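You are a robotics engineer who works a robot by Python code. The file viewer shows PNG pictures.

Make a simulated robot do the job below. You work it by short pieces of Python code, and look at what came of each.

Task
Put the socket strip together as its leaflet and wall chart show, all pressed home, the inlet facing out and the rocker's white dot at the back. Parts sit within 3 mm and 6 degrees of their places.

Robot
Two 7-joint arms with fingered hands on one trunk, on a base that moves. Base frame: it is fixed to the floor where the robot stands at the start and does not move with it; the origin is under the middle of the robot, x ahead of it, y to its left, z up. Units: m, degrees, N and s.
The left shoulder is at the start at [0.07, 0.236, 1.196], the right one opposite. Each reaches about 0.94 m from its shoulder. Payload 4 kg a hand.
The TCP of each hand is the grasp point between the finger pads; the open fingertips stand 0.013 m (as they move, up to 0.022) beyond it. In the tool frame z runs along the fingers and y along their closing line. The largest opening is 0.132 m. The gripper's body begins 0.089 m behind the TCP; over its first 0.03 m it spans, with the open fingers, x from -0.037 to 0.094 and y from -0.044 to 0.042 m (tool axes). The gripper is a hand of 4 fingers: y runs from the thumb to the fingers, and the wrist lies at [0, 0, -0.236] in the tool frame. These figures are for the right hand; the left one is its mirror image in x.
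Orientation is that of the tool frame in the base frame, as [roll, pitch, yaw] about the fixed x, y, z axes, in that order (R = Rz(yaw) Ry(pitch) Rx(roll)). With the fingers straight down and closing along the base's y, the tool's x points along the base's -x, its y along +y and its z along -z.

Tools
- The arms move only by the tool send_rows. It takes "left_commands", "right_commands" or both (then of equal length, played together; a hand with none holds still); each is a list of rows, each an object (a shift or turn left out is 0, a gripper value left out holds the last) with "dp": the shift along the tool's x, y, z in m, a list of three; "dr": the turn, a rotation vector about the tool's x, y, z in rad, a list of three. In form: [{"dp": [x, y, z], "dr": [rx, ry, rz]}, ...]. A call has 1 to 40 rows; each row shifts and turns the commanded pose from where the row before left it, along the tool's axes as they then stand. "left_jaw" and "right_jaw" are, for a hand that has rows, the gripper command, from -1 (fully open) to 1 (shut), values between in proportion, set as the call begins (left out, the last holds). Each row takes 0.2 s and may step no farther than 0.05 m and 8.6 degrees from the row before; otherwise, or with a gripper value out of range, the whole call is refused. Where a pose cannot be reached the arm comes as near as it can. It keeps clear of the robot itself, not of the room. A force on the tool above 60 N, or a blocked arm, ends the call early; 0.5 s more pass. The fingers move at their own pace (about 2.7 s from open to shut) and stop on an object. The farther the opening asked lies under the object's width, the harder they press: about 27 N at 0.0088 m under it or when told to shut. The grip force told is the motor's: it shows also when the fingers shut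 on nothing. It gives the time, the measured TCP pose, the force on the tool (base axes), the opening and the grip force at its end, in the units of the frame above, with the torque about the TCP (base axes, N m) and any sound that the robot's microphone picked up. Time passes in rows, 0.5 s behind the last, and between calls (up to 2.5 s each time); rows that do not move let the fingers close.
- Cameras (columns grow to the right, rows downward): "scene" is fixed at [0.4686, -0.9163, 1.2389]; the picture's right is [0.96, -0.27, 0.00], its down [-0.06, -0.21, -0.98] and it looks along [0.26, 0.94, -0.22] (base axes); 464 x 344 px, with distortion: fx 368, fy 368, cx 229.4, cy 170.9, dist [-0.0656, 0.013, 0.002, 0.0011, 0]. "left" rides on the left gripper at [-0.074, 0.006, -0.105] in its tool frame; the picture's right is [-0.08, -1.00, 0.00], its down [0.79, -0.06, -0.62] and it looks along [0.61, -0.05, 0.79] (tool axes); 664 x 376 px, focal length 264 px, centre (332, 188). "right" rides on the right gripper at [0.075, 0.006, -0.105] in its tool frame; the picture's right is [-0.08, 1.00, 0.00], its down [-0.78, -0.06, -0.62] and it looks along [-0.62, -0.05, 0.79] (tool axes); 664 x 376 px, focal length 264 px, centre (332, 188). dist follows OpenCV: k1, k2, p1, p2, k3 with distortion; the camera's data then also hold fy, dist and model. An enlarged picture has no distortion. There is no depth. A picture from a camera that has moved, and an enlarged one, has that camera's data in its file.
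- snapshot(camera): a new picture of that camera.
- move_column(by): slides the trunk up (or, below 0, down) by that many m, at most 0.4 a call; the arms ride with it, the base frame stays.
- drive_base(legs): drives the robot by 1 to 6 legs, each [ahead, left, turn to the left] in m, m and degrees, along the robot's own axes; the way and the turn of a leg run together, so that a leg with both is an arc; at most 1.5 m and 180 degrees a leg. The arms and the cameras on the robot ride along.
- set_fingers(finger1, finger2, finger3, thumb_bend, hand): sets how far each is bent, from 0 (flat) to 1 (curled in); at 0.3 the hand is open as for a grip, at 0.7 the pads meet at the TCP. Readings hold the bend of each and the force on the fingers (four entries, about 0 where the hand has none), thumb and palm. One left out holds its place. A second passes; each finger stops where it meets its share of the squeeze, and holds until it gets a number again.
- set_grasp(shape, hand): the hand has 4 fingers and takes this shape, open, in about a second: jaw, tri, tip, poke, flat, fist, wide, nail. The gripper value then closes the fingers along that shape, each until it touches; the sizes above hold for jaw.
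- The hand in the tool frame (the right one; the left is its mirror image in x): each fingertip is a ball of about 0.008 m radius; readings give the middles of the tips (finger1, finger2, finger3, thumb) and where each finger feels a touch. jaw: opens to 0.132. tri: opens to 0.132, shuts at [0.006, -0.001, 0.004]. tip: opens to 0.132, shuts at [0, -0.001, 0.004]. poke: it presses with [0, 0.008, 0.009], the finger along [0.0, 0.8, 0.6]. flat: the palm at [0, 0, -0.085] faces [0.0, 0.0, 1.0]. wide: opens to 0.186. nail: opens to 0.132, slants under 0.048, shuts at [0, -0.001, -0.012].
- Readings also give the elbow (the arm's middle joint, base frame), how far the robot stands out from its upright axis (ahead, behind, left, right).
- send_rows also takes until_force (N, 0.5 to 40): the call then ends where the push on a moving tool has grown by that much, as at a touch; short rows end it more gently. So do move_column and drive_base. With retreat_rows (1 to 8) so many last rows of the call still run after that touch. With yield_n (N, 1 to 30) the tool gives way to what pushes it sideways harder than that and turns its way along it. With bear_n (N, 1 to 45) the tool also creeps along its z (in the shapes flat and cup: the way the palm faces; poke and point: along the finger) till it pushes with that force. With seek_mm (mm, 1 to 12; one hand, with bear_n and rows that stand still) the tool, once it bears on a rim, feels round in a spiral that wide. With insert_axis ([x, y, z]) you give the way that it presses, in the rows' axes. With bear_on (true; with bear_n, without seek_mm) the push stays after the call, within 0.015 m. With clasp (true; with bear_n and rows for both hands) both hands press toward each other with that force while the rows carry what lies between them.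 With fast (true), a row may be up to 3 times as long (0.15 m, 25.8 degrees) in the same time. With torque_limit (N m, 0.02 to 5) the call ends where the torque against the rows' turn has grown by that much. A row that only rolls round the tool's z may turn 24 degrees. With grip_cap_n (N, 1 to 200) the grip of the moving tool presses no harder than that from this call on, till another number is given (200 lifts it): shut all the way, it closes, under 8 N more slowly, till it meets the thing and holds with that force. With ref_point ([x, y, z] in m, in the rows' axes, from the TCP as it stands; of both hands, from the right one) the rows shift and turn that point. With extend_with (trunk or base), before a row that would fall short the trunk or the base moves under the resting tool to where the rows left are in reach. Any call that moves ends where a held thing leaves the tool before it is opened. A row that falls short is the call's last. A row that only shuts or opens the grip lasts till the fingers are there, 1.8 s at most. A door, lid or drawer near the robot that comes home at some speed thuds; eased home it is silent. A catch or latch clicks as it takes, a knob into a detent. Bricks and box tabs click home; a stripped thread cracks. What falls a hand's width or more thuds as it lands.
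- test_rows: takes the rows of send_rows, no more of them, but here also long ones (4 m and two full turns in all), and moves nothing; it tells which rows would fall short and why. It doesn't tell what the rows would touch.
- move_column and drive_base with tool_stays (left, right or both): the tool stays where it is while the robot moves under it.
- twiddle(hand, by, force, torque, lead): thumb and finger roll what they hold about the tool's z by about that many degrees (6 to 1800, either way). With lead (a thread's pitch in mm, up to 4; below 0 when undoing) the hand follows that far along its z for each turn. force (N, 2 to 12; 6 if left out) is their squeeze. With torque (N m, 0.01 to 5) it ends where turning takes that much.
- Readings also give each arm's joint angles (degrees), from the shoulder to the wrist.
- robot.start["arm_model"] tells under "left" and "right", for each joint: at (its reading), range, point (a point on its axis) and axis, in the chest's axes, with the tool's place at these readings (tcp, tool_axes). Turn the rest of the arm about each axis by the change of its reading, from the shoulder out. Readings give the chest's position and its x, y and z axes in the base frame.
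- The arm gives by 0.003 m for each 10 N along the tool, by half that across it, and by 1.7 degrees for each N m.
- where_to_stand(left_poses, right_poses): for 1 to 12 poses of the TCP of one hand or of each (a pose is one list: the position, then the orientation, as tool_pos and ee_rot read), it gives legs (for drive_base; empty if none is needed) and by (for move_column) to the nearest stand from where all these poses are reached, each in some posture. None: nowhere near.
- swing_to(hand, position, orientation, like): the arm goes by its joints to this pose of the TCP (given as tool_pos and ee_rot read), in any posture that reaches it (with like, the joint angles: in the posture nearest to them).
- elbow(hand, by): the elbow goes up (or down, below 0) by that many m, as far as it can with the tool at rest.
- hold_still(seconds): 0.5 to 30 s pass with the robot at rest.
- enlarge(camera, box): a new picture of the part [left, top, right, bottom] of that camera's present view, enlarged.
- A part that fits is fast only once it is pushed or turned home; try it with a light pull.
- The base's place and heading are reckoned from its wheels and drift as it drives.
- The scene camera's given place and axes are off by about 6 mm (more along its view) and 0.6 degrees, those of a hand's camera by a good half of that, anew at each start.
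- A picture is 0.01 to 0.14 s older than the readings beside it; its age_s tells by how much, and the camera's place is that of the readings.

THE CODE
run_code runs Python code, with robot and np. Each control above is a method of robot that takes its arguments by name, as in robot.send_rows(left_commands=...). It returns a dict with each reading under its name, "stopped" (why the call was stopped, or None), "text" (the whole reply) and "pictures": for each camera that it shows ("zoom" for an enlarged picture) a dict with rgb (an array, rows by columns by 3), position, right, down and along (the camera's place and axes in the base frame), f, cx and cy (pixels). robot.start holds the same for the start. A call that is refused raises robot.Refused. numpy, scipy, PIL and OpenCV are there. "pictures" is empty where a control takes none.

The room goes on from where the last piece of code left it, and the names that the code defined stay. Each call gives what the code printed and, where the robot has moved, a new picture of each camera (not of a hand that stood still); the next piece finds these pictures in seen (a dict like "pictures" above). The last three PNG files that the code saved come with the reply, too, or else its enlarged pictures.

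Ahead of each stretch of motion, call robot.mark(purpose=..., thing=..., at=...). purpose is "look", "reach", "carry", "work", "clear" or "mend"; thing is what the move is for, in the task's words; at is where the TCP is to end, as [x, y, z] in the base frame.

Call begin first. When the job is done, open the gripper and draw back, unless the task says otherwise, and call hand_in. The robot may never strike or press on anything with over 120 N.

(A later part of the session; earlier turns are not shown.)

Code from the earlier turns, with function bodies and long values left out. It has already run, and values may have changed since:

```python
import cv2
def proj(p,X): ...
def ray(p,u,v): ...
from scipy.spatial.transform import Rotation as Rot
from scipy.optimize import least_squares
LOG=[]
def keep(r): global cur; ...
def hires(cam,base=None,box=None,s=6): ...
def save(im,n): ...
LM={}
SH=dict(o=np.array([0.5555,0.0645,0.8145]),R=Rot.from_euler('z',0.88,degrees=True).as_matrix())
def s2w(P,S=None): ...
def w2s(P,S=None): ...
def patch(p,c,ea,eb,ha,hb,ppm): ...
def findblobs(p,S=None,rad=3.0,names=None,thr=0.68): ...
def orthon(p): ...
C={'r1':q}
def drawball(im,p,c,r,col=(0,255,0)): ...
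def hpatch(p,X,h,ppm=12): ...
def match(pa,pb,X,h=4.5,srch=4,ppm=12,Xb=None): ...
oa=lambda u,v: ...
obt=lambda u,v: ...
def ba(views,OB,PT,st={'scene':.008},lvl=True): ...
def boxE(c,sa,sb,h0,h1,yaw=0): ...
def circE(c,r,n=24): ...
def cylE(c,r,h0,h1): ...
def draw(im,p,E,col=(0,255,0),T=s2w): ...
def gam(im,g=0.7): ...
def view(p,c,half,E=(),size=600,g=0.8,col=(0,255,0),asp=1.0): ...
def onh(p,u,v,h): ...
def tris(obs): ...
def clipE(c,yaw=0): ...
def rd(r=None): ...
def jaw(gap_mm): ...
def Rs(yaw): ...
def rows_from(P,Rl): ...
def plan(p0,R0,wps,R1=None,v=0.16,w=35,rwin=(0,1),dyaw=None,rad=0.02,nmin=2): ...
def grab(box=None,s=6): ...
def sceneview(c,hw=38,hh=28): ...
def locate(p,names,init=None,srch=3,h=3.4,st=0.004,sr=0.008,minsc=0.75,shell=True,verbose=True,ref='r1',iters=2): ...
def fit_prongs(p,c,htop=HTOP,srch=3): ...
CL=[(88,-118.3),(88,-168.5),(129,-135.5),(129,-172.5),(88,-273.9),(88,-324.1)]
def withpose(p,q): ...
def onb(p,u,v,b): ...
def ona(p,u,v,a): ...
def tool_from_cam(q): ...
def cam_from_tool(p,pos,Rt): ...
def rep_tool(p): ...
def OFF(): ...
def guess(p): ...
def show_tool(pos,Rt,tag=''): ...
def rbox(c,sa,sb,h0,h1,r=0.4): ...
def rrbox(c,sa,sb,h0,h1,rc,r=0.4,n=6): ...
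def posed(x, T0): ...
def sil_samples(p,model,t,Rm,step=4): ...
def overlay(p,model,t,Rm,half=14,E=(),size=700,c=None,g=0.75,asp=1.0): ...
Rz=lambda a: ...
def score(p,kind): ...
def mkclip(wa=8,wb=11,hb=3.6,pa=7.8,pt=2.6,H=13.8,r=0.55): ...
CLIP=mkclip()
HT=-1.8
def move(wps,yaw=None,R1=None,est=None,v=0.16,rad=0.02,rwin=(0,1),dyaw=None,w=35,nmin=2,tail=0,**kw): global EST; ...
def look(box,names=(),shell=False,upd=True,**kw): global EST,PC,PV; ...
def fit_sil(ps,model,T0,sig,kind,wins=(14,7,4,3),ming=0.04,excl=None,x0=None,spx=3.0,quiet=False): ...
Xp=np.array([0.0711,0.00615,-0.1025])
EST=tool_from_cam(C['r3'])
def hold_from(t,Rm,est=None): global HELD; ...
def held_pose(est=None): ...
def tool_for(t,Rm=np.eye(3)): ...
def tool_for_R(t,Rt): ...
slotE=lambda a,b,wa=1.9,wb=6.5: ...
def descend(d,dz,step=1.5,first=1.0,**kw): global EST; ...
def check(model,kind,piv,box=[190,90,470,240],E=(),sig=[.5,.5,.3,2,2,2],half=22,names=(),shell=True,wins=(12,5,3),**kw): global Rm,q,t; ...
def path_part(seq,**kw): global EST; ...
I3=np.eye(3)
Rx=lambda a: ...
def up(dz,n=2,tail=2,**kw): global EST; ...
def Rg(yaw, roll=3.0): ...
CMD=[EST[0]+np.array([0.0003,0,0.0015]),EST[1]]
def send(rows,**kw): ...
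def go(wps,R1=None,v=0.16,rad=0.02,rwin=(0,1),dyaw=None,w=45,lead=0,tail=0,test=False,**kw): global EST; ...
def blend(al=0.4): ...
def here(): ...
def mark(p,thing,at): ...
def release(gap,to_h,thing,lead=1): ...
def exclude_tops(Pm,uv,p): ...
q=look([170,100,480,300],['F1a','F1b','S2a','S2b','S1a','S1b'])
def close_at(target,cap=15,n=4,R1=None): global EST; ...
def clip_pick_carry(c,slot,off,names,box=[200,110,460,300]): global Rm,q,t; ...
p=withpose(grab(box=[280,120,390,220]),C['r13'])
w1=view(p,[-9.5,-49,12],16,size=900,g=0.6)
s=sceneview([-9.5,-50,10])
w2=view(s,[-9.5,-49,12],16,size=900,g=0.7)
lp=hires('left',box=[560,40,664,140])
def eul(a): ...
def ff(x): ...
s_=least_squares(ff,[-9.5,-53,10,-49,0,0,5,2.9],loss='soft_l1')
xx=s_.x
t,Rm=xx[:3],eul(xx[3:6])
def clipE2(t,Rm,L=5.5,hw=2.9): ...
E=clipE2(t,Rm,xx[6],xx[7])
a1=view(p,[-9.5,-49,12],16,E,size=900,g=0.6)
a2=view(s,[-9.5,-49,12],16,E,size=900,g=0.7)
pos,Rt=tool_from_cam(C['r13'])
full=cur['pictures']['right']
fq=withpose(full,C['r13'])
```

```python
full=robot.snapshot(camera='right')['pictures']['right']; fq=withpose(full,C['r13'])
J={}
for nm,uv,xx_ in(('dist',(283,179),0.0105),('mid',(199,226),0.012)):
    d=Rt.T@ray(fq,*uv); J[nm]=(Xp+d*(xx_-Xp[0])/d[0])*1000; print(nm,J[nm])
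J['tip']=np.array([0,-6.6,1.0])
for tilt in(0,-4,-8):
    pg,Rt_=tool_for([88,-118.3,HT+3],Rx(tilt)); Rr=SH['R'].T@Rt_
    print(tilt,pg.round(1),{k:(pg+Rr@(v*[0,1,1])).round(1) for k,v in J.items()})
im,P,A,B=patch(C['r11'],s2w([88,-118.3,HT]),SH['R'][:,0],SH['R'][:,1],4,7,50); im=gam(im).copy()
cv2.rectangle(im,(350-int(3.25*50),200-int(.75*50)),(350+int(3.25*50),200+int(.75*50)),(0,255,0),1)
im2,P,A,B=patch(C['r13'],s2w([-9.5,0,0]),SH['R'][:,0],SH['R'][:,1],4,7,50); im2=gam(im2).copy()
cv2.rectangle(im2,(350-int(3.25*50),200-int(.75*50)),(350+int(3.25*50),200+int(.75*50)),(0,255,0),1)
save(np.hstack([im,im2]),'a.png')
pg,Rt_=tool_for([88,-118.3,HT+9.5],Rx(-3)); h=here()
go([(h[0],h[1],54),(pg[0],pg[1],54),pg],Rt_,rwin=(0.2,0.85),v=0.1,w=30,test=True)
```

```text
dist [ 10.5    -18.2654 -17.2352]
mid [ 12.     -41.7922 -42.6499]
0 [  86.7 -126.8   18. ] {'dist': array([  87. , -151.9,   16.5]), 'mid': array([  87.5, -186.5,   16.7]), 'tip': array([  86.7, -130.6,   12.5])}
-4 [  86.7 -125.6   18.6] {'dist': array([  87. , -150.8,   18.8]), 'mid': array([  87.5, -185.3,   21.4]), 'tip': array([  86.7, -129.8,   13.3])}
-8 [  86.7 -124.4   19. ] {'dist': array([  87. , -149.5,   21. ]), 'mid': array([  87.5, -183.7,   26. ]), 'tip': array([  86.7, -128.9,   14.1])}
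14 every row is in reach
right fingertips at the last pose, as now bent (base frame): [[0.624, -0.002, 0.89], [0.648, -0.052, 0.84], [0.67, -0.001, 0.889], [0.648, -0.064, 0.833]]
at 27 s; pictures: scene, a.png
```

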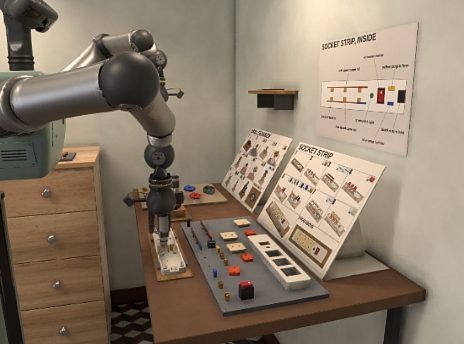

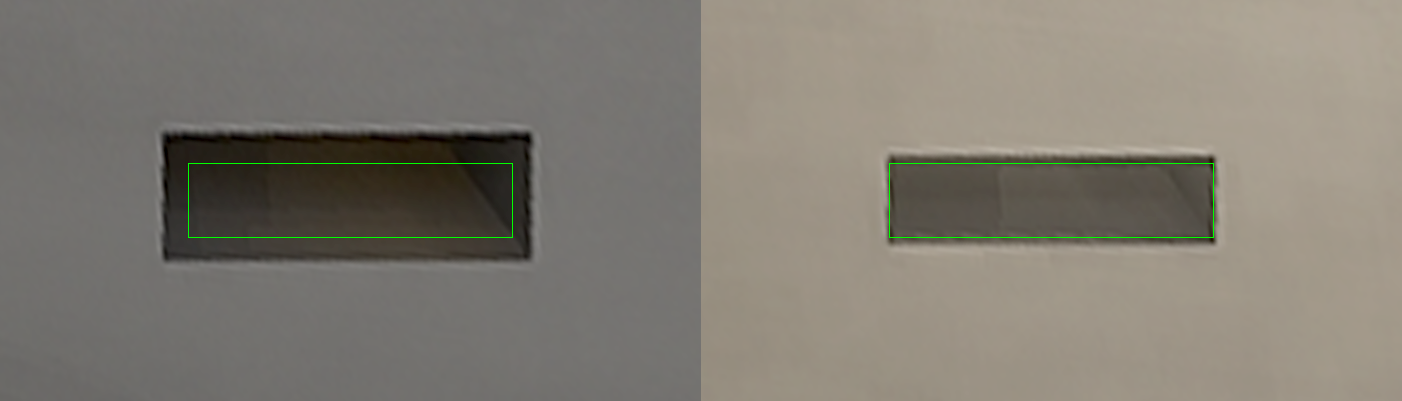

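```python
def grab(box=None,s=6): return orthon(hires('right',base=full,box=box,s=s))
pg,Rt_=tool_for([88,-118.35,HT+9.5],Rx(-1)); h=here()
mark('mend','brass contact clip',pg-[0,0,8.5])
r=go([(h[0],h[1],54),(pg[0],pg[1],54),pg],Rt_,rwin=(0.2,0.85),v=0.1,w=30)
print(r['right_fingertips'],r['right_touch'])
```

```text
t 30.1 | F [0.9, -0.6, -0.1] T [-0.01, 0.02, 0.01] gap 0.0038 grip 14.9 ff [0.0, 15.3, 0.0, 0.0, 9.8, 0.1] | heard [] | stop None
rep tool(shell) [  86.07 -126.31   25.79] tilt a,b / yaw [ -45.9    -1.   -179.68]
[[0.0227, 0.0782, 0.0044], [-0.0004, 0.0071, 0.0049], [-0.0233, 0.078, 0.0046], [0.0004, -0.0066, 0.001]] [None, [-0.0008, 0.0056, 0.0129], None, [-0.0017, -0.0035, 0.0091]]
at 30 s; pictures: scene, right
```

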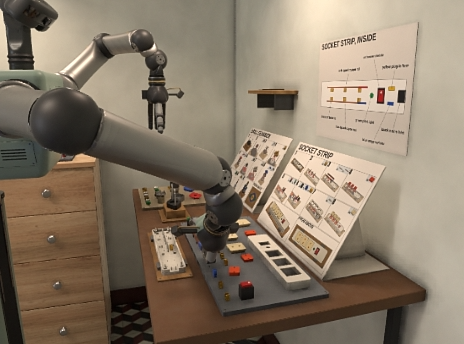

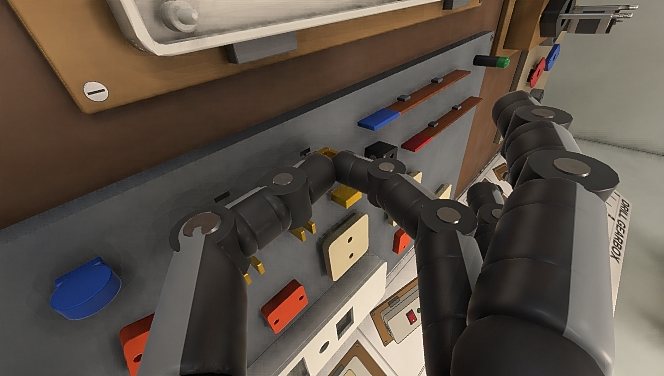

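```python
LM['t0']=(87.95,-118.35,HT,2.6,7.4); LM['t1']=(88.0,-168.55,HT,2.6,7.4)
_fb=findblobs
def findblobs(p,S=None,rad=3.0,names=None,thr=0.68):
    S=S or SH; out={}
    for k,(a,b,h,wa,wb) in LM.items():
        if names and k not in names: continue
        if not names and k[0]=='t': continue
        c=s2w([a,b,h],S); u,v=proj(p,c)[0]
        if not(10<u<p['rgb'].shape[1]-10 and 10<v<p['rgb'].shape[0]-10): continue
        im,P,A,B=patch(p,c,S['R'][:,0],S['R'][:,1],wa/2+rad+1,wb/2+rad+1,12)
        g=cv2.GaussianBlur(im.astype(np.float32).mean(2),(0,0),0.8); med=np.percentile(g,60)
        if med<35: continue
        best=None
        for th in(thr,0.78):
            n,lab,st,ce=cv2.connectedComponentsWithStats((g<med*th).astype(np.uint8))
            for j in range(1,n):
                w=st[j,2]/12;hh=st[j,3]/12
                if abs(w-wb)>0.5 or abs(hh-wa)>0.45: continue
                m=lab==j
                if m[0].any() or m[-1].any() or m[:,0].any() or m[:,-1].any(): continue
                hull=np.zeros(m.shape,np.uint8); cv2.fillConvexPoly(hull,cv2.convexHull(np.argwhere(m)[:,::-1].astype(np.int32)),1); m=hull>0
                if m.sum()/144<0.7*w*hh*(1 if wb>3 else 0.9): continue
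                if wb>3 and m.sum()/144<0.85*w*hh: continue
                d=np.hypot(A[m].mean(),B[m].mean())
                if d<rad and(best is None or d<best[0]): best=(d,P[m].mean(0),hh,w)
            if best: break
        if best: out[k]=proj(p,best[1])[0]
    return out
q=look([70,60,400,330],['jBR','F1a','F1b','S2a','S2b'],shell=['t0','t1'],upd=False)
t,Rm=held_pose(); print(t,Rot.from_matrix(Rm).as_euler('xyz',degrees=True))
E=clipE2(t,Rm,6,3)+slotE(87.95,-118.35,2.6,7.4); E=E[:-12]+boxE([87.95,-118.35],2.6,7.4,HT,HT)
a1=view(q,[88,-118,8],16,E,size=900,g=0.6); a2=view(q,[88,-118,8],16,size=900,g=0.6); save(np.hstack([a1['rgb'],a2['rgb']]),'a.png')
u,v=proj(robot.snapshot(camera='left')['pictures']['left'],s2w([88,-118,5]))[0]; print(u,v)
```

```text
loc ['t0', 't1', 'jBR', 'F1a', 'F1b', 'S2a', 'S2b'] dx [ 0.98 -0.24 -0.16] [-0.11  0.05 -0.02] res px [0.6 0.2 0.1 0.3 0.1 0.1 0.1]
r14 tool(shell) [  86.25 -126.38   26.39] tilt a,b / yaw [ -45.89   -1.05 -179.54]
   off [-4.41  0.57  2.14]
[  87.6369 -118.1237    9.4607] [-0.9371 -0.2842 -0.2672]
705.628732116764 30.633277558747665
at 30 s; pictures: a.png
```

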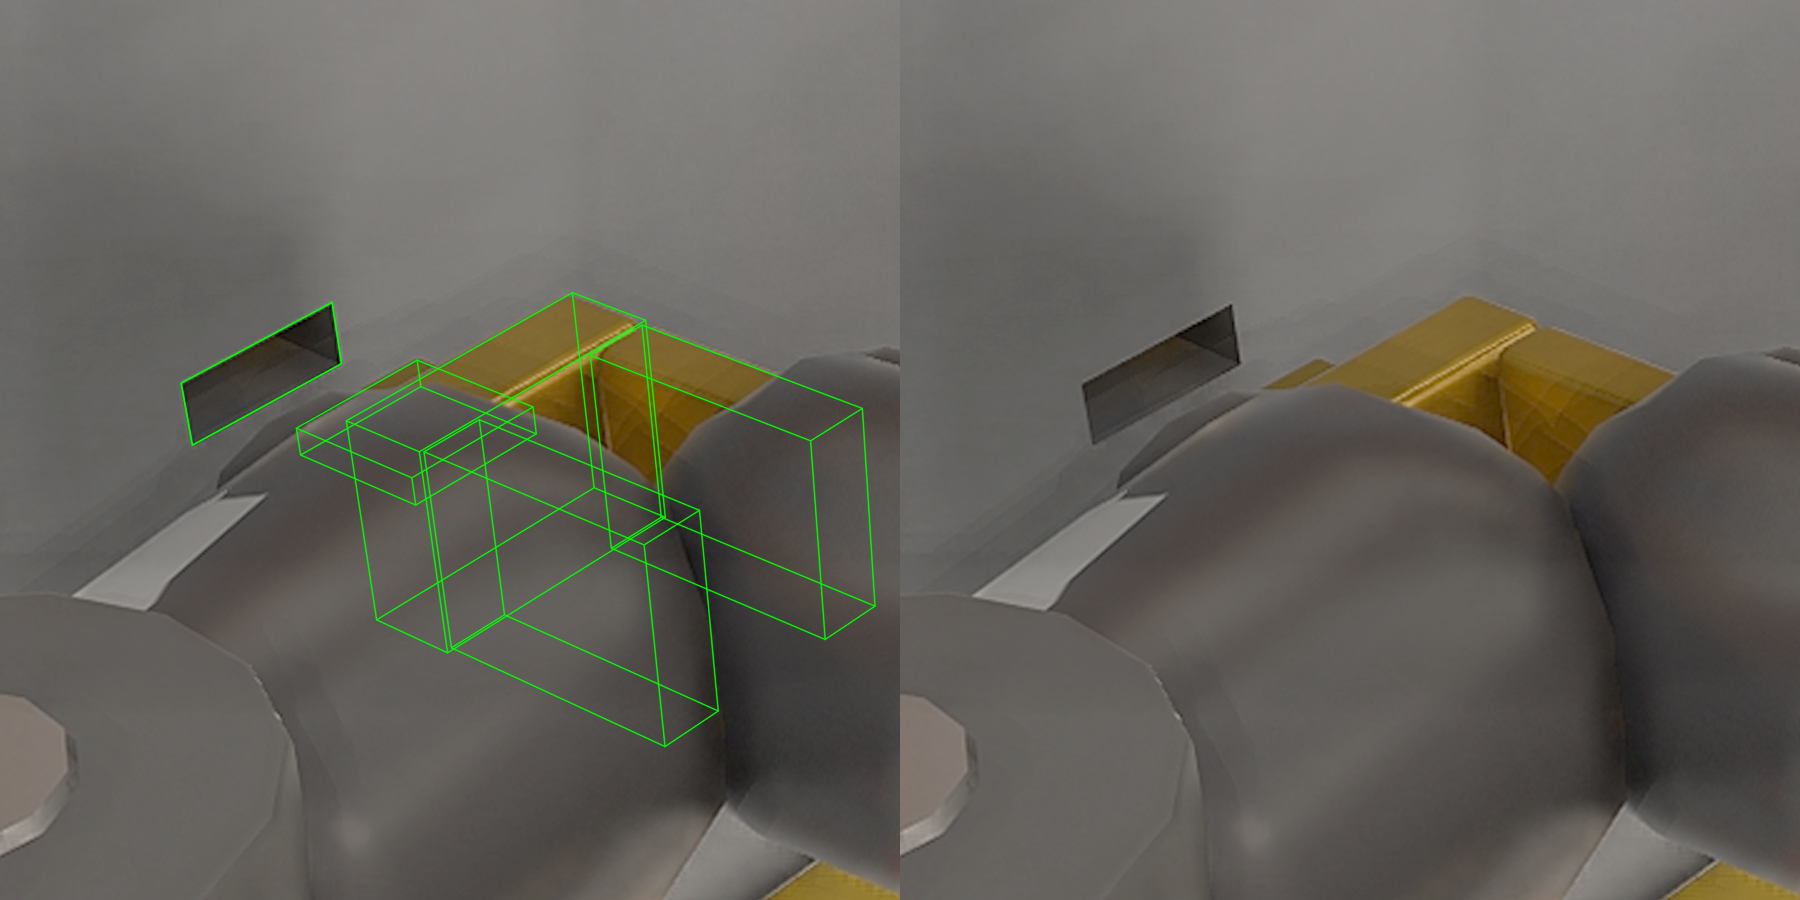

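```python
def sink(d,dz,step=1.5,first=1.0,dR=None,tail=0,**kw):
    """small lateral correction d (shell mm) in the first row, then straight down"""
    global EST
    h=here(); P=[CMD[0],s2w(h+np.array(d,float)+[0,0,-first])]; n=int(np.ceil(abs(dz-first)/step))
    for z in np.linspace(first,dz,n+1)[1:]: P.append(s2w(h+d+[0,0,-z]))
    R1=CMD[1] if dR is None else SH['R']@dR@SH['R'].T@CMD[1]
    r=send(rows_from(P,[CMD[1]]+[R1]*(len(P)-1))+[{}]*tail,**kw); EST=(rd()[0]+OFF(),rd()[1]); show_tool(*EST,'rep'); return r
r=sink(np.array([0.3,-0.15,0]),11.0,step=2,until_force=2.5)
q=look([70,60,400,330],['jBR','F1a','F1b','S2a','S2b'],shell=['t1'],upd=False)
t,Rm=held_pose(); print(t,Rot.from_matrix(Rm).as_euler('xyz',degrees=True))
E=clipE2(t,Rm,6,3)+boxE([87.95,-118.35],2.6,7.4,HT,HT)
a1=view(q,[88,-118,3],16,E,size=800,g=0.6); a2=view(q,[88,-118,3],16,size=800,g=0.6); save(np.hstack([a1['rgb'],a2['rgb']]),'a.png')
```

```text
t 31.7 | F [-0.4, 0.4, -0.5] T [0.0, 0.01, 0.0] gap 0.0038 grip 14.9 ff [0.0, 15.5, 0.1, 0.1, 9.6, 0.0] | heard [] | stop None
rep tool(shell) [  87.66 -127.14   14.59] tilt a,b / yaw [ -45.9    -1.   -179.68]
loc ['jBR', 'F1a', 'F1b', 'S2a'] dx [ 0.33 -0.2  -0.49] [-0.01 -0.03  0.09] res px [0.  0.1 0.1 0.1]
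r15 tool(shell) [  86.75 -126.51   15.42] tilt a,b / yaw [ -45.88   -0.97 -179.57]
   off [-4.44 -0.07  2.07]
[  88.1601 -118.2584   -1.5124] [-0.9482 -0.3649 -0.2904]
at 32 s; pictures: scene, right, a.png
```

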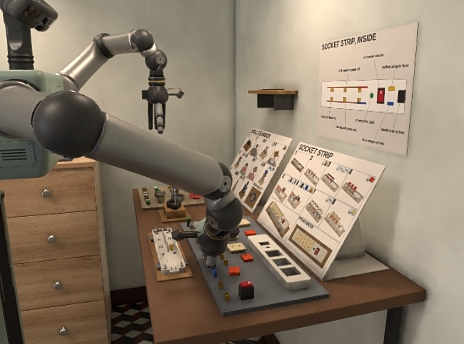

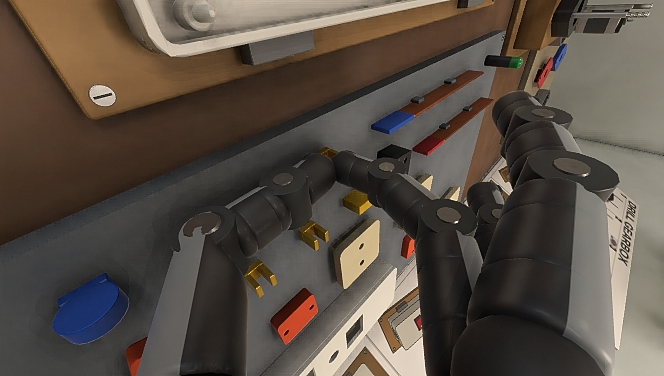

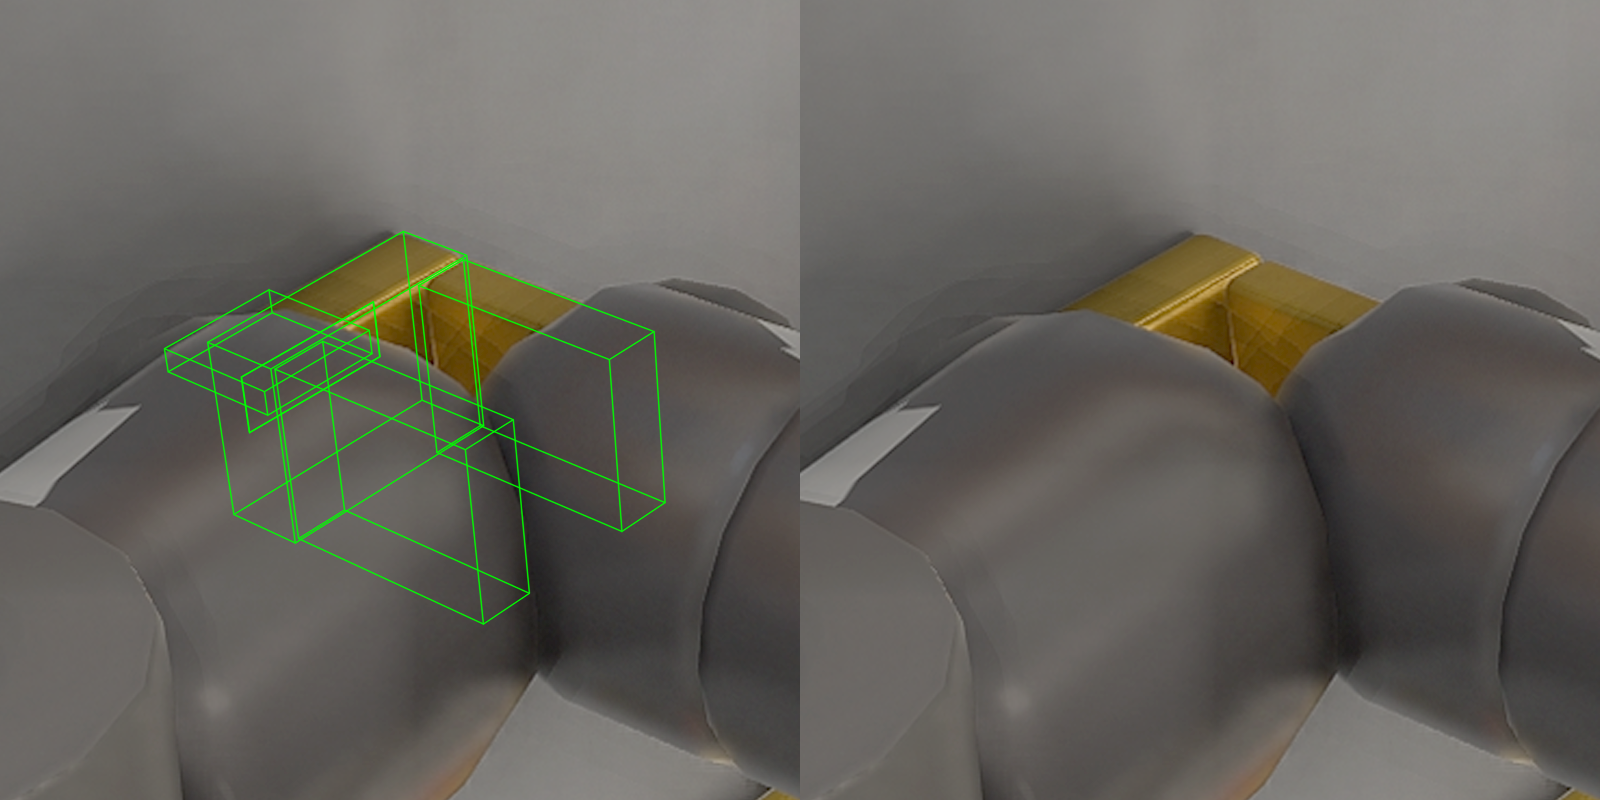

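```python
def go(wps,R1=None,v=0.16,rad=0.02,rwin=(0,1),dyaw=None,w=45,lead=0,tail=0,test=False,soft=None,pre=None,**kw):
    """long move, planned from the commanded pose; soft: heights (mm over the goal) of the last rows"""
    global EST
    R1=CMD[1] if R1 is None else R1
    wps=[np.array(x,float) for x in wps]; P0=CMD[0]; rows=[{}]*lead
    if pre:
        Pp=[CMD[0]]+[CMD[0]+np.array([0,0,z/1000]) for z in pre]; rows=rows+rows_from(Pp,[CMD[1]]*len(Pp)); P0=Pp[-1]
    if soft:
        g=wps[-1]; rows=rows+plan(P0,CMD[1],[s2w(x) for x in wps[:-1]+[g+[0,0,soft[0]]]],R1,v=v,rad=rad,rwin=rwin,dyaw=dyaw,w=w)
        Pp=[s2w(g+[0,0,z]) for z in list(soft)+[0]]; rows=rows+rows_from(Pp,[R1]*len(Pp))
    else: rows=rows+plan(P0,CMD[1],[s2w(x) for x in wps],R1,v=v,rad=rad,rwin=rwin,dyaw=dyaw,w=w)
    rows=rows+[{}]*tail
    tx=robot.test_rows(right_commands=rows[:40])['text']
    if test or not tx.startswith('every row'): print(len(rows),tx); assert test,'short'; return
    r=send(rows,**kw); EST=(rd()[0]+OFF(),rd()[1]); show_tool(*EST,'rep'); return r
SOFT=(7,4,1.8,0.5)
blend(0.7); h=here()
mark('mend','brass contact clip',[86,-118.6,14.2])
r=go([(h[0],h[1],h[2]+6)],right_jaw=jaw(9))
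g=np.array([86,-118.6,14.3])
r=go([(h[0],h[1]-2,42),(g[0],g[1],42),g],Rg(180),rwin=(0.1,0.7),soft=SOFT,right_jaw=jaw(18.5))
q=look([170,100,480,300],['F1a','F1b','S2a','S2b','S1a','S1b'],shell=['t1']); blend(0.5)
t,Rm=fit_sil(q,CLIP,(np.array([*CL[0],HT]),I3,np.array([0,0,7.])),[1,1,.2,.001,.001,3],'gold',wins=(14,8,4,3))
save(overlay(q,CLIP,t,Rm,22,size=600,asp=2)['rgb'],'a.png'); print(r['right_bend'],r['right_touch'])
```

```text
actual-cmd [-0.29  0.23  1.77] [ 0.06 -0.36 -0.29]
t 32.6 | F [-0.7, 0.4, 0.4] T [0.01, -0.01, 0.01] gap 0.0079 grip 0.0 ff [0.0, 0.0, 0.0, 0.0, 0.0, 0.1] | heard [] | stop None
rep tool(shell) [  85.77 -126.91   21.19] tilt a,b / yaw [ -45.9    -1.   -179.58]
t 36.7 | F [0.0, -0.7, 0.2] T [0.01, 0.0, 0.0] gap 0.018 grip 0.0 ff [0.0, 0.0, 0.1, 0.0, 0.1, 0.0] | heard [] | stop None
rep tool(shell) [  85.68 -119.11   13.49] tilt a,b / yaw [ -3.1   -0.2  179.92]
loc ['t1', 'F1a', 'F1b', 'S2a', 'S2b'] dx [ 0.04  0.13 -0.65] [0.01 0.07 0.09] res px [0.1 0.1 0.1 0.1 0.3]
r16 tool(shell) [  85.94 -118.67   14.51] tilt a,b / yaw [  -3.11   -0.22 -179.97]
   off [-4.28 -0.31  2.19]
   actual-cmd [-0.06 -0.07  0.21] [0.1  0.23 0.03]
 fit n 163 med res 0.47 x [ 0.54  0.48  0.02  0.   -0.   -0.27  1.85] -> t [  88.54 -117.82   -1.78] rot [ 0.   -0.   -0.27]
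Traceback (most recent call last):
  File "code41", line 25, in <module>
    save(overlay(q,CLIP,t,Rm,22,size=600,asp=2)['rgb'],'a.png'); print(r['right_bend'],r['right_touch'])
                                                                                       ~^^^^^^^^^^^^^^^
KeyError: 'right_touch'
at 37 s; pictures: scene, right, a.png
```

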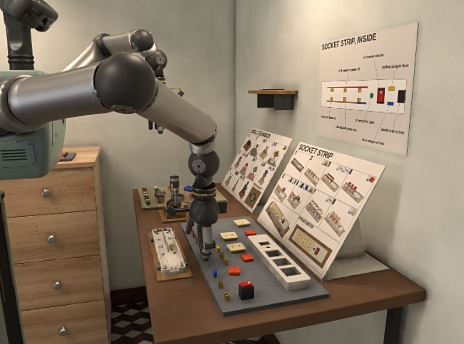

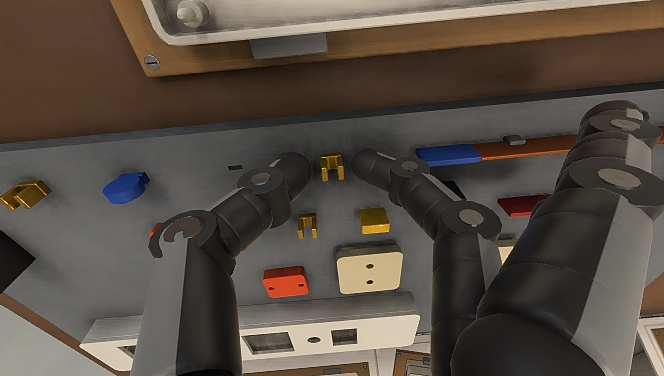

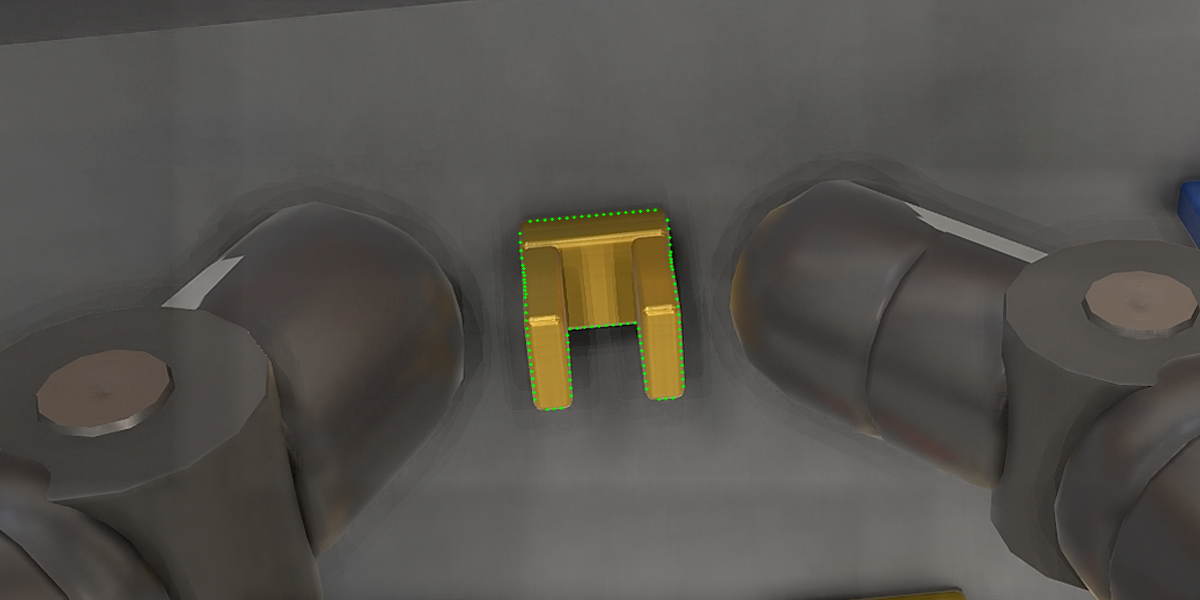

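```python
def close_at(target,cap=15,n=4,R1=None):
    global EST
    d=s2w(target)-EST[0]; d=np.clip(d,-0.004,0.004)
    dr=[0.,0.,0.] if R1 is None else [float(x) for x in Rot.from_matrix(EST[1].T@R1).as_rotvec()]
    rows=[{'dp':[float(x) for x in CMD[1].T@d],'dr':dr}]+[{}]*n
    r=send(rows,right_jaw=1.0,grip_cap_n=cap); print('  touch',r.get('right_touch'),r['right_bend'],r['right_fingertips'][1],r['right_fingertips'][3]); EST=(rd()[0]+OFF(),rd()[1]); return r
def clip_grip(off,names,shell=False,box=[200,110,460,300]):
    global t,Rm,q
    r=close_at([t[0]+off,t[1]-0.24,13.9])
    q=look(box,names,shell=shell); blend(0.3)
    t,Rm=fit_sil(q,CLIP,(t,I3,np.array([0,0,7.])),[1,1,.1,1.5,1.5,2],'gold',wins=(10,4,3),excl=exclude_tops)
    save(overlay(q,CLIP,t,Rm,16,size=500,asp=2)['rgb'],'b.png'); hold_from(t,Rm)
clip_grip(-1.8,['F1a','F1b','S2a','S2b','S1a','S1b'],shell=['t1'])
```

```text
t 38.1 | F [-0.02, 0.14, 0.46] T [0.01, -0.02, 0.01] gap 0.0065 grip 15.0 ff [0.0, 15.1, 0.0, 0.1, 15.0, 0.1] | heard [] | stop None
  touch [None, [0.0007, 0.0048, 0.0049], None, [-0.0008, -0.0048, 0.0039]] [0.13, 0.69, 0.13, 0.68] [0.0001, 0.0103, 0.0054] [0.0001, -0.0122, 0.0032]
loc ['t1', 'F1a', 'F1b', 'S2a', 'S2b'] dx [-0.3   0.26 -0.51] [0.03 0.03 0.04] res px [0.  0.1 0.  0.1 0.1]
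r17 tool(shell) [  87.25 -117.79   14.48] tilt a,b / yaw [  -3.09   -0.22 -179.99]
   off [-4.13 -0.6   2.32]
   actual-cmd [0.48 0.24 0.68] [0.04 0.11 0.  ]
 fit n 61 med res 0.27 x [ 0.44  0.19  0.   -0.29 -0.23  0.41  2.06] -> t [  89.01 -117.66   -1.77] rot [-0.29 -0.23  0.41]
held in tool [-1.83 -0.75 16.23] [-3.38 -0.43  0.42]
at 38 s; pictures: scene, right, b.png
```

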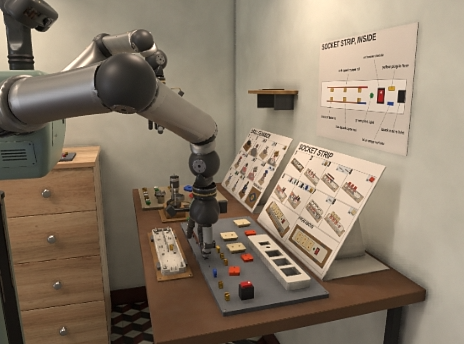

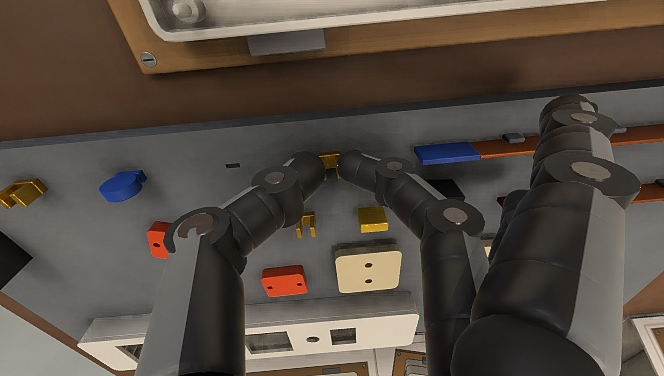

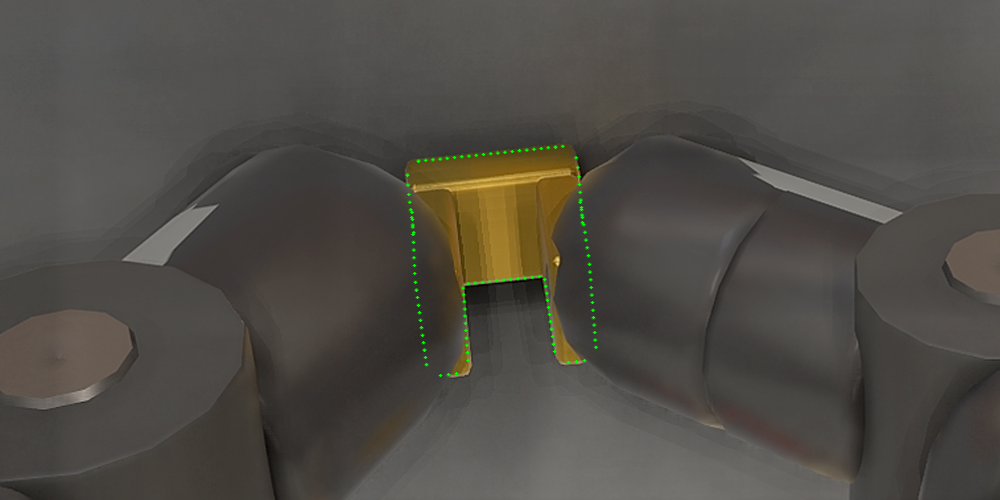

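```python
def clip_carry(slot,hz=52):
    global t,Rm,q
    goal,Rt=tool_for([*slot,9.0],I3); Rt=Rg(180); goal=tool_for_R([*slot,9.0],Rt); h=here()
    mark('carry','brass contact clip',goal-[0,0,9])
    r=go([(h[0],h[1],hz),(goal[0],goal[1],hz),goal],Rt,soft=SOFT,pre=(2,7))
    print(r.get('right_touch'),r['right_bend'])
    check(CLIP,'gold',[0,0,12],E=slotE(*slot,1.8,6.6),excl=exclude_tops,box=[190,90,520,240]); blend(0.5)
    tab=Rm@[0,0,-6]+t; print('tab tip',tab.round(2))
    s=sceneview([*slot,10],30,22); save(view(s,[*slot,4],12,E=[(Rm@a+t,Rm@b+t) for a,b in boxE([-0.12,0],1.2,6,-6,0)],size=500,asp=2)['rgb'],'c.png')
clip_carry((-9.5,-50))
```

```text
t 41.2 | F [0.0, -0.6, -0.2] T [0.04, 0.0, -0.02] gap 0.0064 grip 15.0 ff [0.0, 14.9, 0.0, 0.1, 14.9, 0.1] | heard [] | stop None
rep tool(shell) [-11.19 -50.04  25.04] tilt a,b / yaw [ -2.9    0.1  179.92]
[None, [0.0002, 0.006, 0.0049], None, [-0.0006, -0.0046, 0.0039]] [0.26, 0.69, 0.26, 0.68]
loc ['cF1', 'cF2', 'pF', 'rB', 'rF'] dx [ 0.1  -0.05  0.29] [-0.03 -0.1   0.04] res px [0.1 0.3 0.2 0.2 0.1]
r18 tool(shell) [-11.21 -50.09  25.52] tilt a,b / yaw [  -2.95    0.11 -179.97]
   off [-3.91  0.12  1.57]
 fit n 58 med res 0.59 x [-0.07 -0.09 -0.01 -0.13  0.01  0.06  1.53] -> t [ -9.43 -50.11   9.26] rot [-0.57 -0.54  0.49]
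   actual-cmd [0.12 0.02 0.27] [-0.05 -0.11  0.03]
tab tip [ -9.37 -50.17   3.26]
at 41 s; pictures: scene, right, a.png, c.png
```

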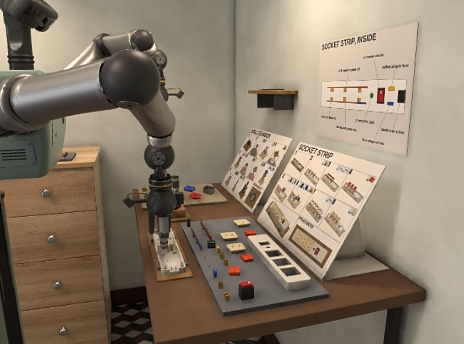

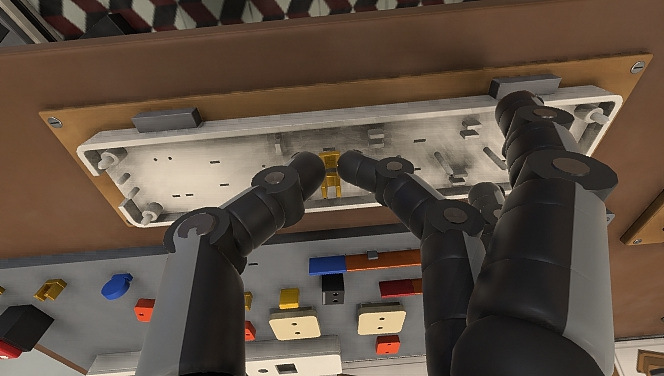

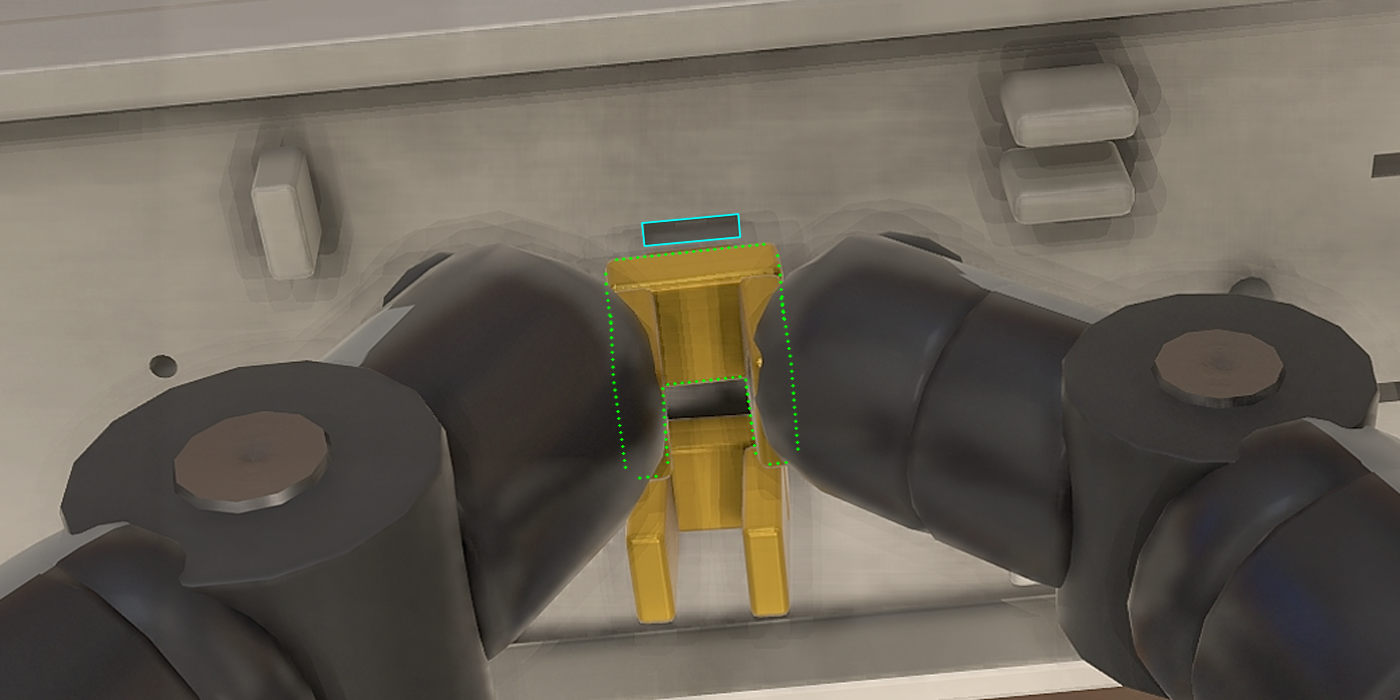

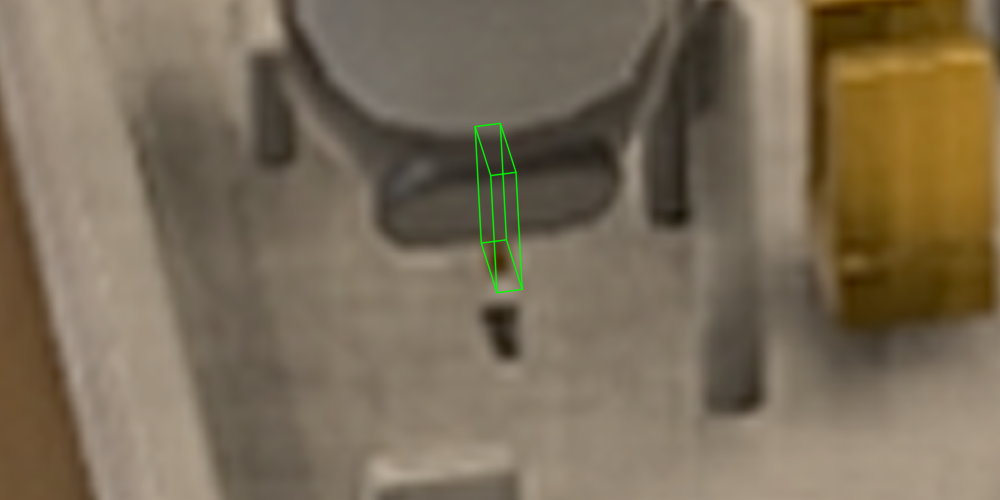

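```python
def clip_press(slot,d,extra=5.5):
    global t,Rm,q
    mark('work','brass contact clip',here()+[0,0,-t[2]])
    r=sink(np.array(d,float),t[2]+extra,step=1.6,until_force=13)
    return r
def clip_seen(slot):
    global q,t,Rm
    q=look([190,90,520,240],[],shell=True)
    t,Rm=fit_sil(q,CLIP,(np.array([*slot,0]),I3,np.array([0,0,0.])),[.2,.3,2,2,2,2],'gold',wins=(12,5,3),excl=exclude_tops); save(overlay(q,CLIP,t,Rm,22,size=500,asp=2)['rgb'],'a.png')
r=clip_press((-9.5,-50),[0.15,0.15,0])
if 'snap' in str(r.get('heard')) and not r['stopped']:
    r=sink(np.zeros(3),-7.0,step=2.5,first=-2.5,tail=2)
clip_seen((-9.5,-50))
```

```text
t 43.3 | F [-0.8, -1.6, 10.8] T [-0.05, 0.01, 0.0] gap 0.0065 grip 14.5 ff [0.0, 16.4, 0.0, 0.1, 20.0, 0.1] | heard ['snap'] | stop None
rep tool(shell) [-10.16 -48.81  12.57] tilt a,b / yaw [ -2.9    0.3  179.92]
t 44.4 | F [-0.14, 1.5, -1.79] T [0.04, 0.0, 0.02] gap 0.0064 grip 14.8 ff [0.0, 15.2, 0.0, 0.1, 13.9, 0.1] | heard [] | stop None
rep tool(shell) [-11.17 -49.4   16.07] tilt a,b / yaw [ -2.9    0.2  179.92]
loc ['cF1', 'rB', 'rF'] dx [-0.75 -0.78  0.42] [-0.04  0.01  0.05] res px [0.  0.2 0.1]
r19 tool(shell) [-11.   -49.97  15.58] tilt a,b / yaw [  -2.96    0.12 -179.96]
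   off [-4.38 -0.76  0.96]
 fit n 62 med res 0.22 x [-0.01  0.22  0.16 -0.93 -0.31  0.14  1.17] -> t [ -9.51 -49.78   0.16] rot [-0.93 -0.31  0.14]
at 44 s; pictures: scene, right, a.png
```

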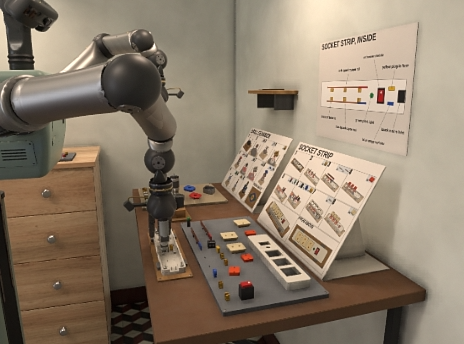

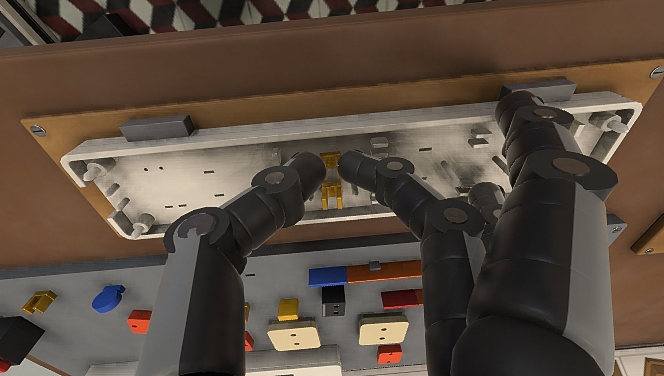

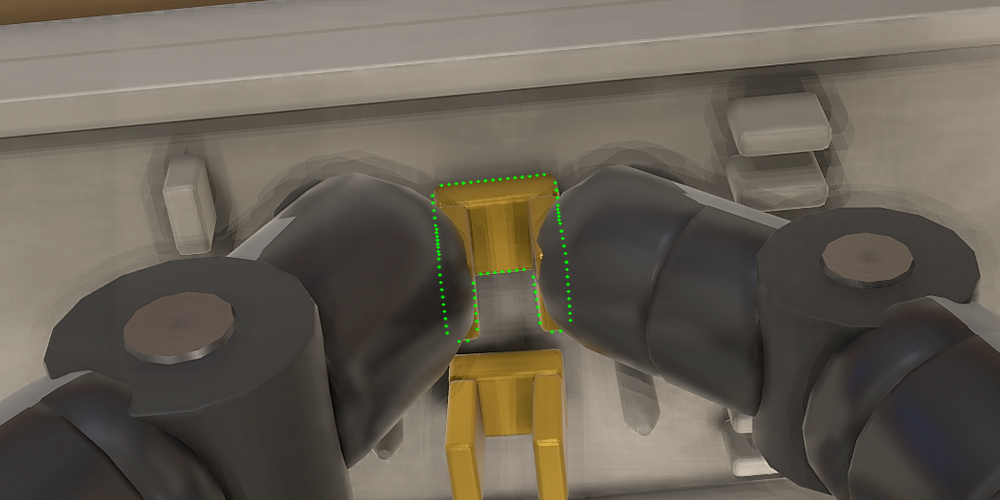

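```python
print([(l['time_s'],l['right_bend'][0],l['right_finger_gap']) for l in LOG[-10:]])
def let_go(thing,gap,rise=(0.3,2,5,10,16)):
    h=here(); mark('clear',thing,h+[0,0,rise[-1]])
    P=[CMD[0]]+[CMD[0]+np.array([0,0,z/1000]) for z in rise]
    return send(rows_from(P,[CMD[1]]*len(P)),right_jaw=jaw(gap))
def clip_reach(c,off,names,shell=False,gap=18.5,hz=48,db=0,box=[170,100,500,300]):
    global t,Rm,q
    g=np.array([c[0]+off,c[1]-0.24+db,14.1]); h=here(); mark('reach','brass contact clip',g)
    r=go([(h[0],h[1],hz),(g[0],g[1],hz),g],Rg(180),soft=SOFT,right_jaw=jaw(gap))
    q=look(box,names,shell=shell); blend(0.5)
    t,Rm=fit_sil(q,CLIP,(np.array([*c,HT]),I3,np.array([0,0,7.])),[1,1,.1,.001,.001,2],'gold',wins=(12,8,4,3))
    save(overlay(q,CLIP,t,Rm,22,size=500,asp=2)['rgb'],'a.png')
r=let_go('brass contact clip',13.5)
clip_reach(CL[2],1.8,['F1a','F1b','S2a','S2b','S1a','S1b','F2a','F2b','Ia','Ib'],shell=['t0','t1'],box=[170,60,520,280])
```

```text
[(24.6, 0.14, 0.0064), (27.1, 0.27, 0.0036), (30.1, 0.27, 0.0038), (31.7, 0.27, 0.0038), (32.6, 0.06, 0.0079), (36.7, 0.01, 0.018), (38.1, 0.13, 0.0065), (41.2, 0.26, 0.0064), (43.3, 0.26, 0.0065), (44.4, 0.26, 0.0064)]
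t 46.5 | F [-0.8, -0.2, -0.2] T [-0.02, -0.01, -0.01] gap 0.0137 grip 0.1 ff [0.0, 0.0, 0.1, 0.0, 0.0, 0.0] | heard [] | stop None
t 49.6 | F [0.1, -0.9, -0.1] T [-0.02, 0.0, -0.01] gap 0.0176 grip 0.1 ff [0.1, 0.1, 0.0, 0.0, 0.1, 0.0] | heard [] | stop None
rep tool(shell) [ 130.54 -135.88   14.08] tilt a,b / yaw [  -2.9     0.   -179.88]
loc ['t0', 't1', 'F1a', 'F1b', 'S2a', 'S2b', 'S1a', 'Ia', 'Ib'] dx [ 0.35 -0.12 -0.55] [ 0.06 -0.05 -0.01] res px [0.  0.2 0.5 0.2 0.2 0.4 0.4 2.3 0.1]
r20 tool(shell) [ 130.16 -135.64   14.05] tilt a,b / yaw [  -2.91    0.14 -179.96]
   off [-4.39  0.2   2.13]
   actual-cmd [-0.64  0.1  -0.05] [-0.08 -0.14  0.04]
 fit n 163 med res 0.45 x [ 0.15  0.02  0.    0.   -0.    0.03  1.79] -> t [ 129.15 -135.48   -1.8 ] rot [ 0.   -0.    0.03]
at 50 s; pictures: scene, right, a.png
```

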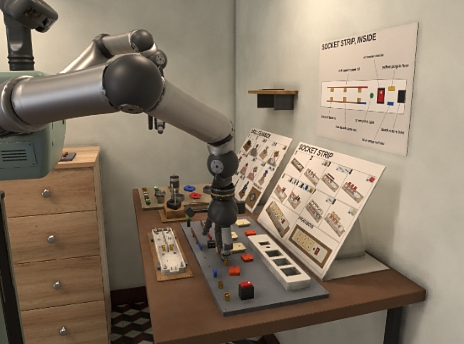

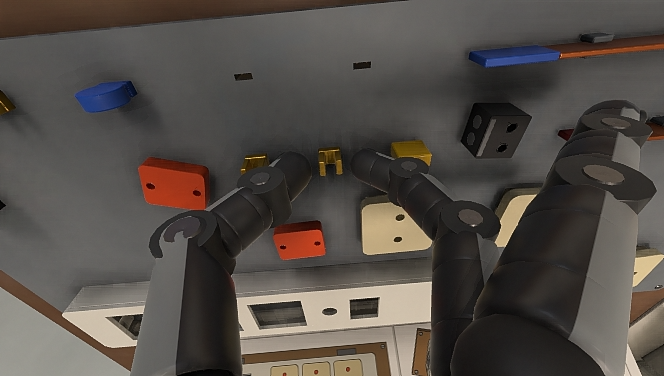

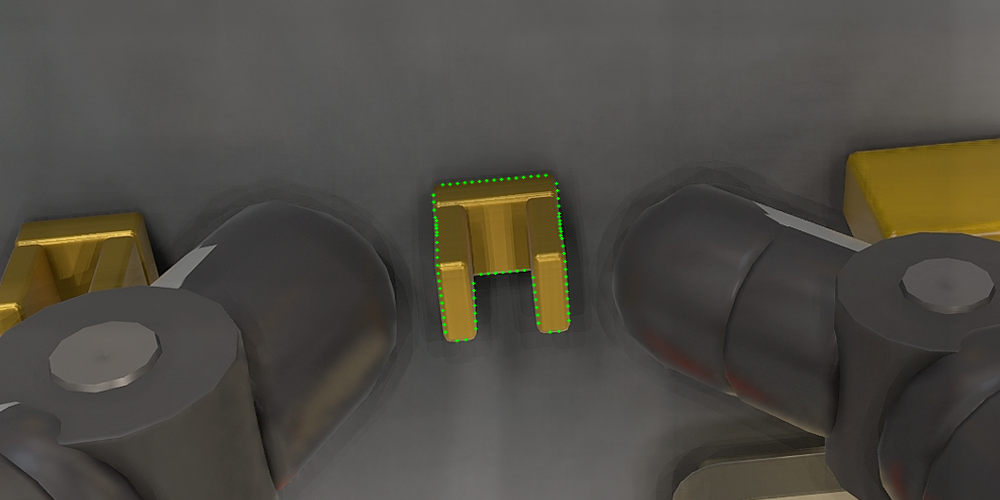

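```python
def grip_rows(target,n=4):
    d=np.clip(s2w(target)-EST[0],-0.003,0.003)
    if np.linalg.norm(d)<1e-4: d=d+[0,0,-1e-4]
    return d,[{'dp':[float(x) for x in CMD[1].T@d]}]+[{}]*n
def pick_go(target,tpart,Rpart,wps_fn,R1,cap=15,n=4,pre=(3,9),soft=SOFT,**pk):
    """close at target, then at once carry"""
    global EST
    d,rows=grip_rows(target,n); hold_from(tpart,Rpart,(EST[0]+0.7*d,EST[1]))
    P0=CMD[0]+d; Pp=[P0]+[P0+np.array([0,0,z/1000]) for z in pre]; rows+=rows_from(Pp,[CMD[1]]*len(Pp))
    R1=R1() if callable(R1) else R1
    wps=[np.array(x,float) for x in wps_fn(w2s(P0),R1)]; g=wps[-1]
    rows+=plan(Pp[-1],CMD[1],[s2w(x) for x in wps[:-1]+[g+[0,0,soft[0]]]],R1,**pk)
    Pp=[s2w(g+[0,0,z]) for z in list(soft)+[0]]; rows+=rows_from(Pp,[R1]*len(Pp))
    tx=robot.test_rows(right_commands=rows[:40])['text']; assert tx.startswith('every row'),tx
    r=send(rows,right_jaw=1.0,grip_cap_n=cap); EST=(rd()[0]+OFF(),rd()[1]); show_tool(*EST,'rep'); print('  touch',r.get('right_touch'),r['right_bend']); return r
def clip_take(slot,off):
    global t,Rm,q
    tp_=t+np.array([-0.2,0,0.3]); mark('carry','brass contact clip',[slot[0]+off,slot[1],16])
    def wp(h,R1):
        goal=tool_for_R([*slot,9.0],R1); return [(h[0],h[1],52),(goal[0],goal[1],52),goal]
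    r=pick_go([t[0]+off,t[1]-0.24,14.0],tp_,I3,wp,Rg(180))
    check(CLIP,'gold',[0,0,12],E=slotE(*slot,1.8,6.6),excl=exclude_tops,box=[130,70,520,240],sig=[.7,.7,.1,2,1,2]); blend(0.5)
    tab=Rm@[0,0,-6]+t; print('tab tip',tab.round(2))
    s=sceneview([*slot,10],30,22); save(view(s,[*slot,4],10,E=[(Rm@a+t,Rm@b+t) for a,b in boxE([-0.12,0],1.2,6,-6,0)]+slotE(slot[0]-.12,slot[1],1.8,6.6),size=500,asp=1.5)['rgb'],'c.png')
clip_take((9.5,0),1.8)
```

```text
held in tool [ 1.8  -0.57 15.5 ] [-2.91  0.14 -0.05]
t 55.0 | F [-0.1, 0.1, -0.7] T [0.0, -0.01, 0.0] gap 0.0061 grip 14.6 ff [0.0, 14.3, 0.0, 0.1, 14.3, 0.0] | heard [] | stop None
rep tool(shell) [10.35 -0.73 24.63] tilt a,b / yaw [  -2.9     0.   -179.88]
  touch [None, [-0.0002, 0.006, 0.005], None, [-0.0005, -0.0048, 0.0043]] [0.19, 0.68, 0.21, 0.68]
loc ['cB0', 'cF0', 'cB1', 'cF1', 'pB', 'pF'] dx [0.12 0.   0.87] [0.   0.07 0.07] res px [2.1 0.2 0.3 0.1 0.1 0.1]
r21 tool(shell) [11.11 -0.46 24.49] tilt a,b / yaw [ -2.85   0.13 179.99]
   off [-3.61 -0.2   1.04]
 fit n 91 med res 0.53 x [-0.02  0.53  0.   -0.77 -0.1   0.44  1.27] -> t [9.35 0.11 8.99] rot [-0.83 -0.08  0.4 ]
   actual-cmd [-0.19 -0.22 -0.01] [-0.15 -0.13 -0.01]
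tab tip [9.36 0.02 2.99]
at 55 s; pictures: scene, right, a.png, c.png
```

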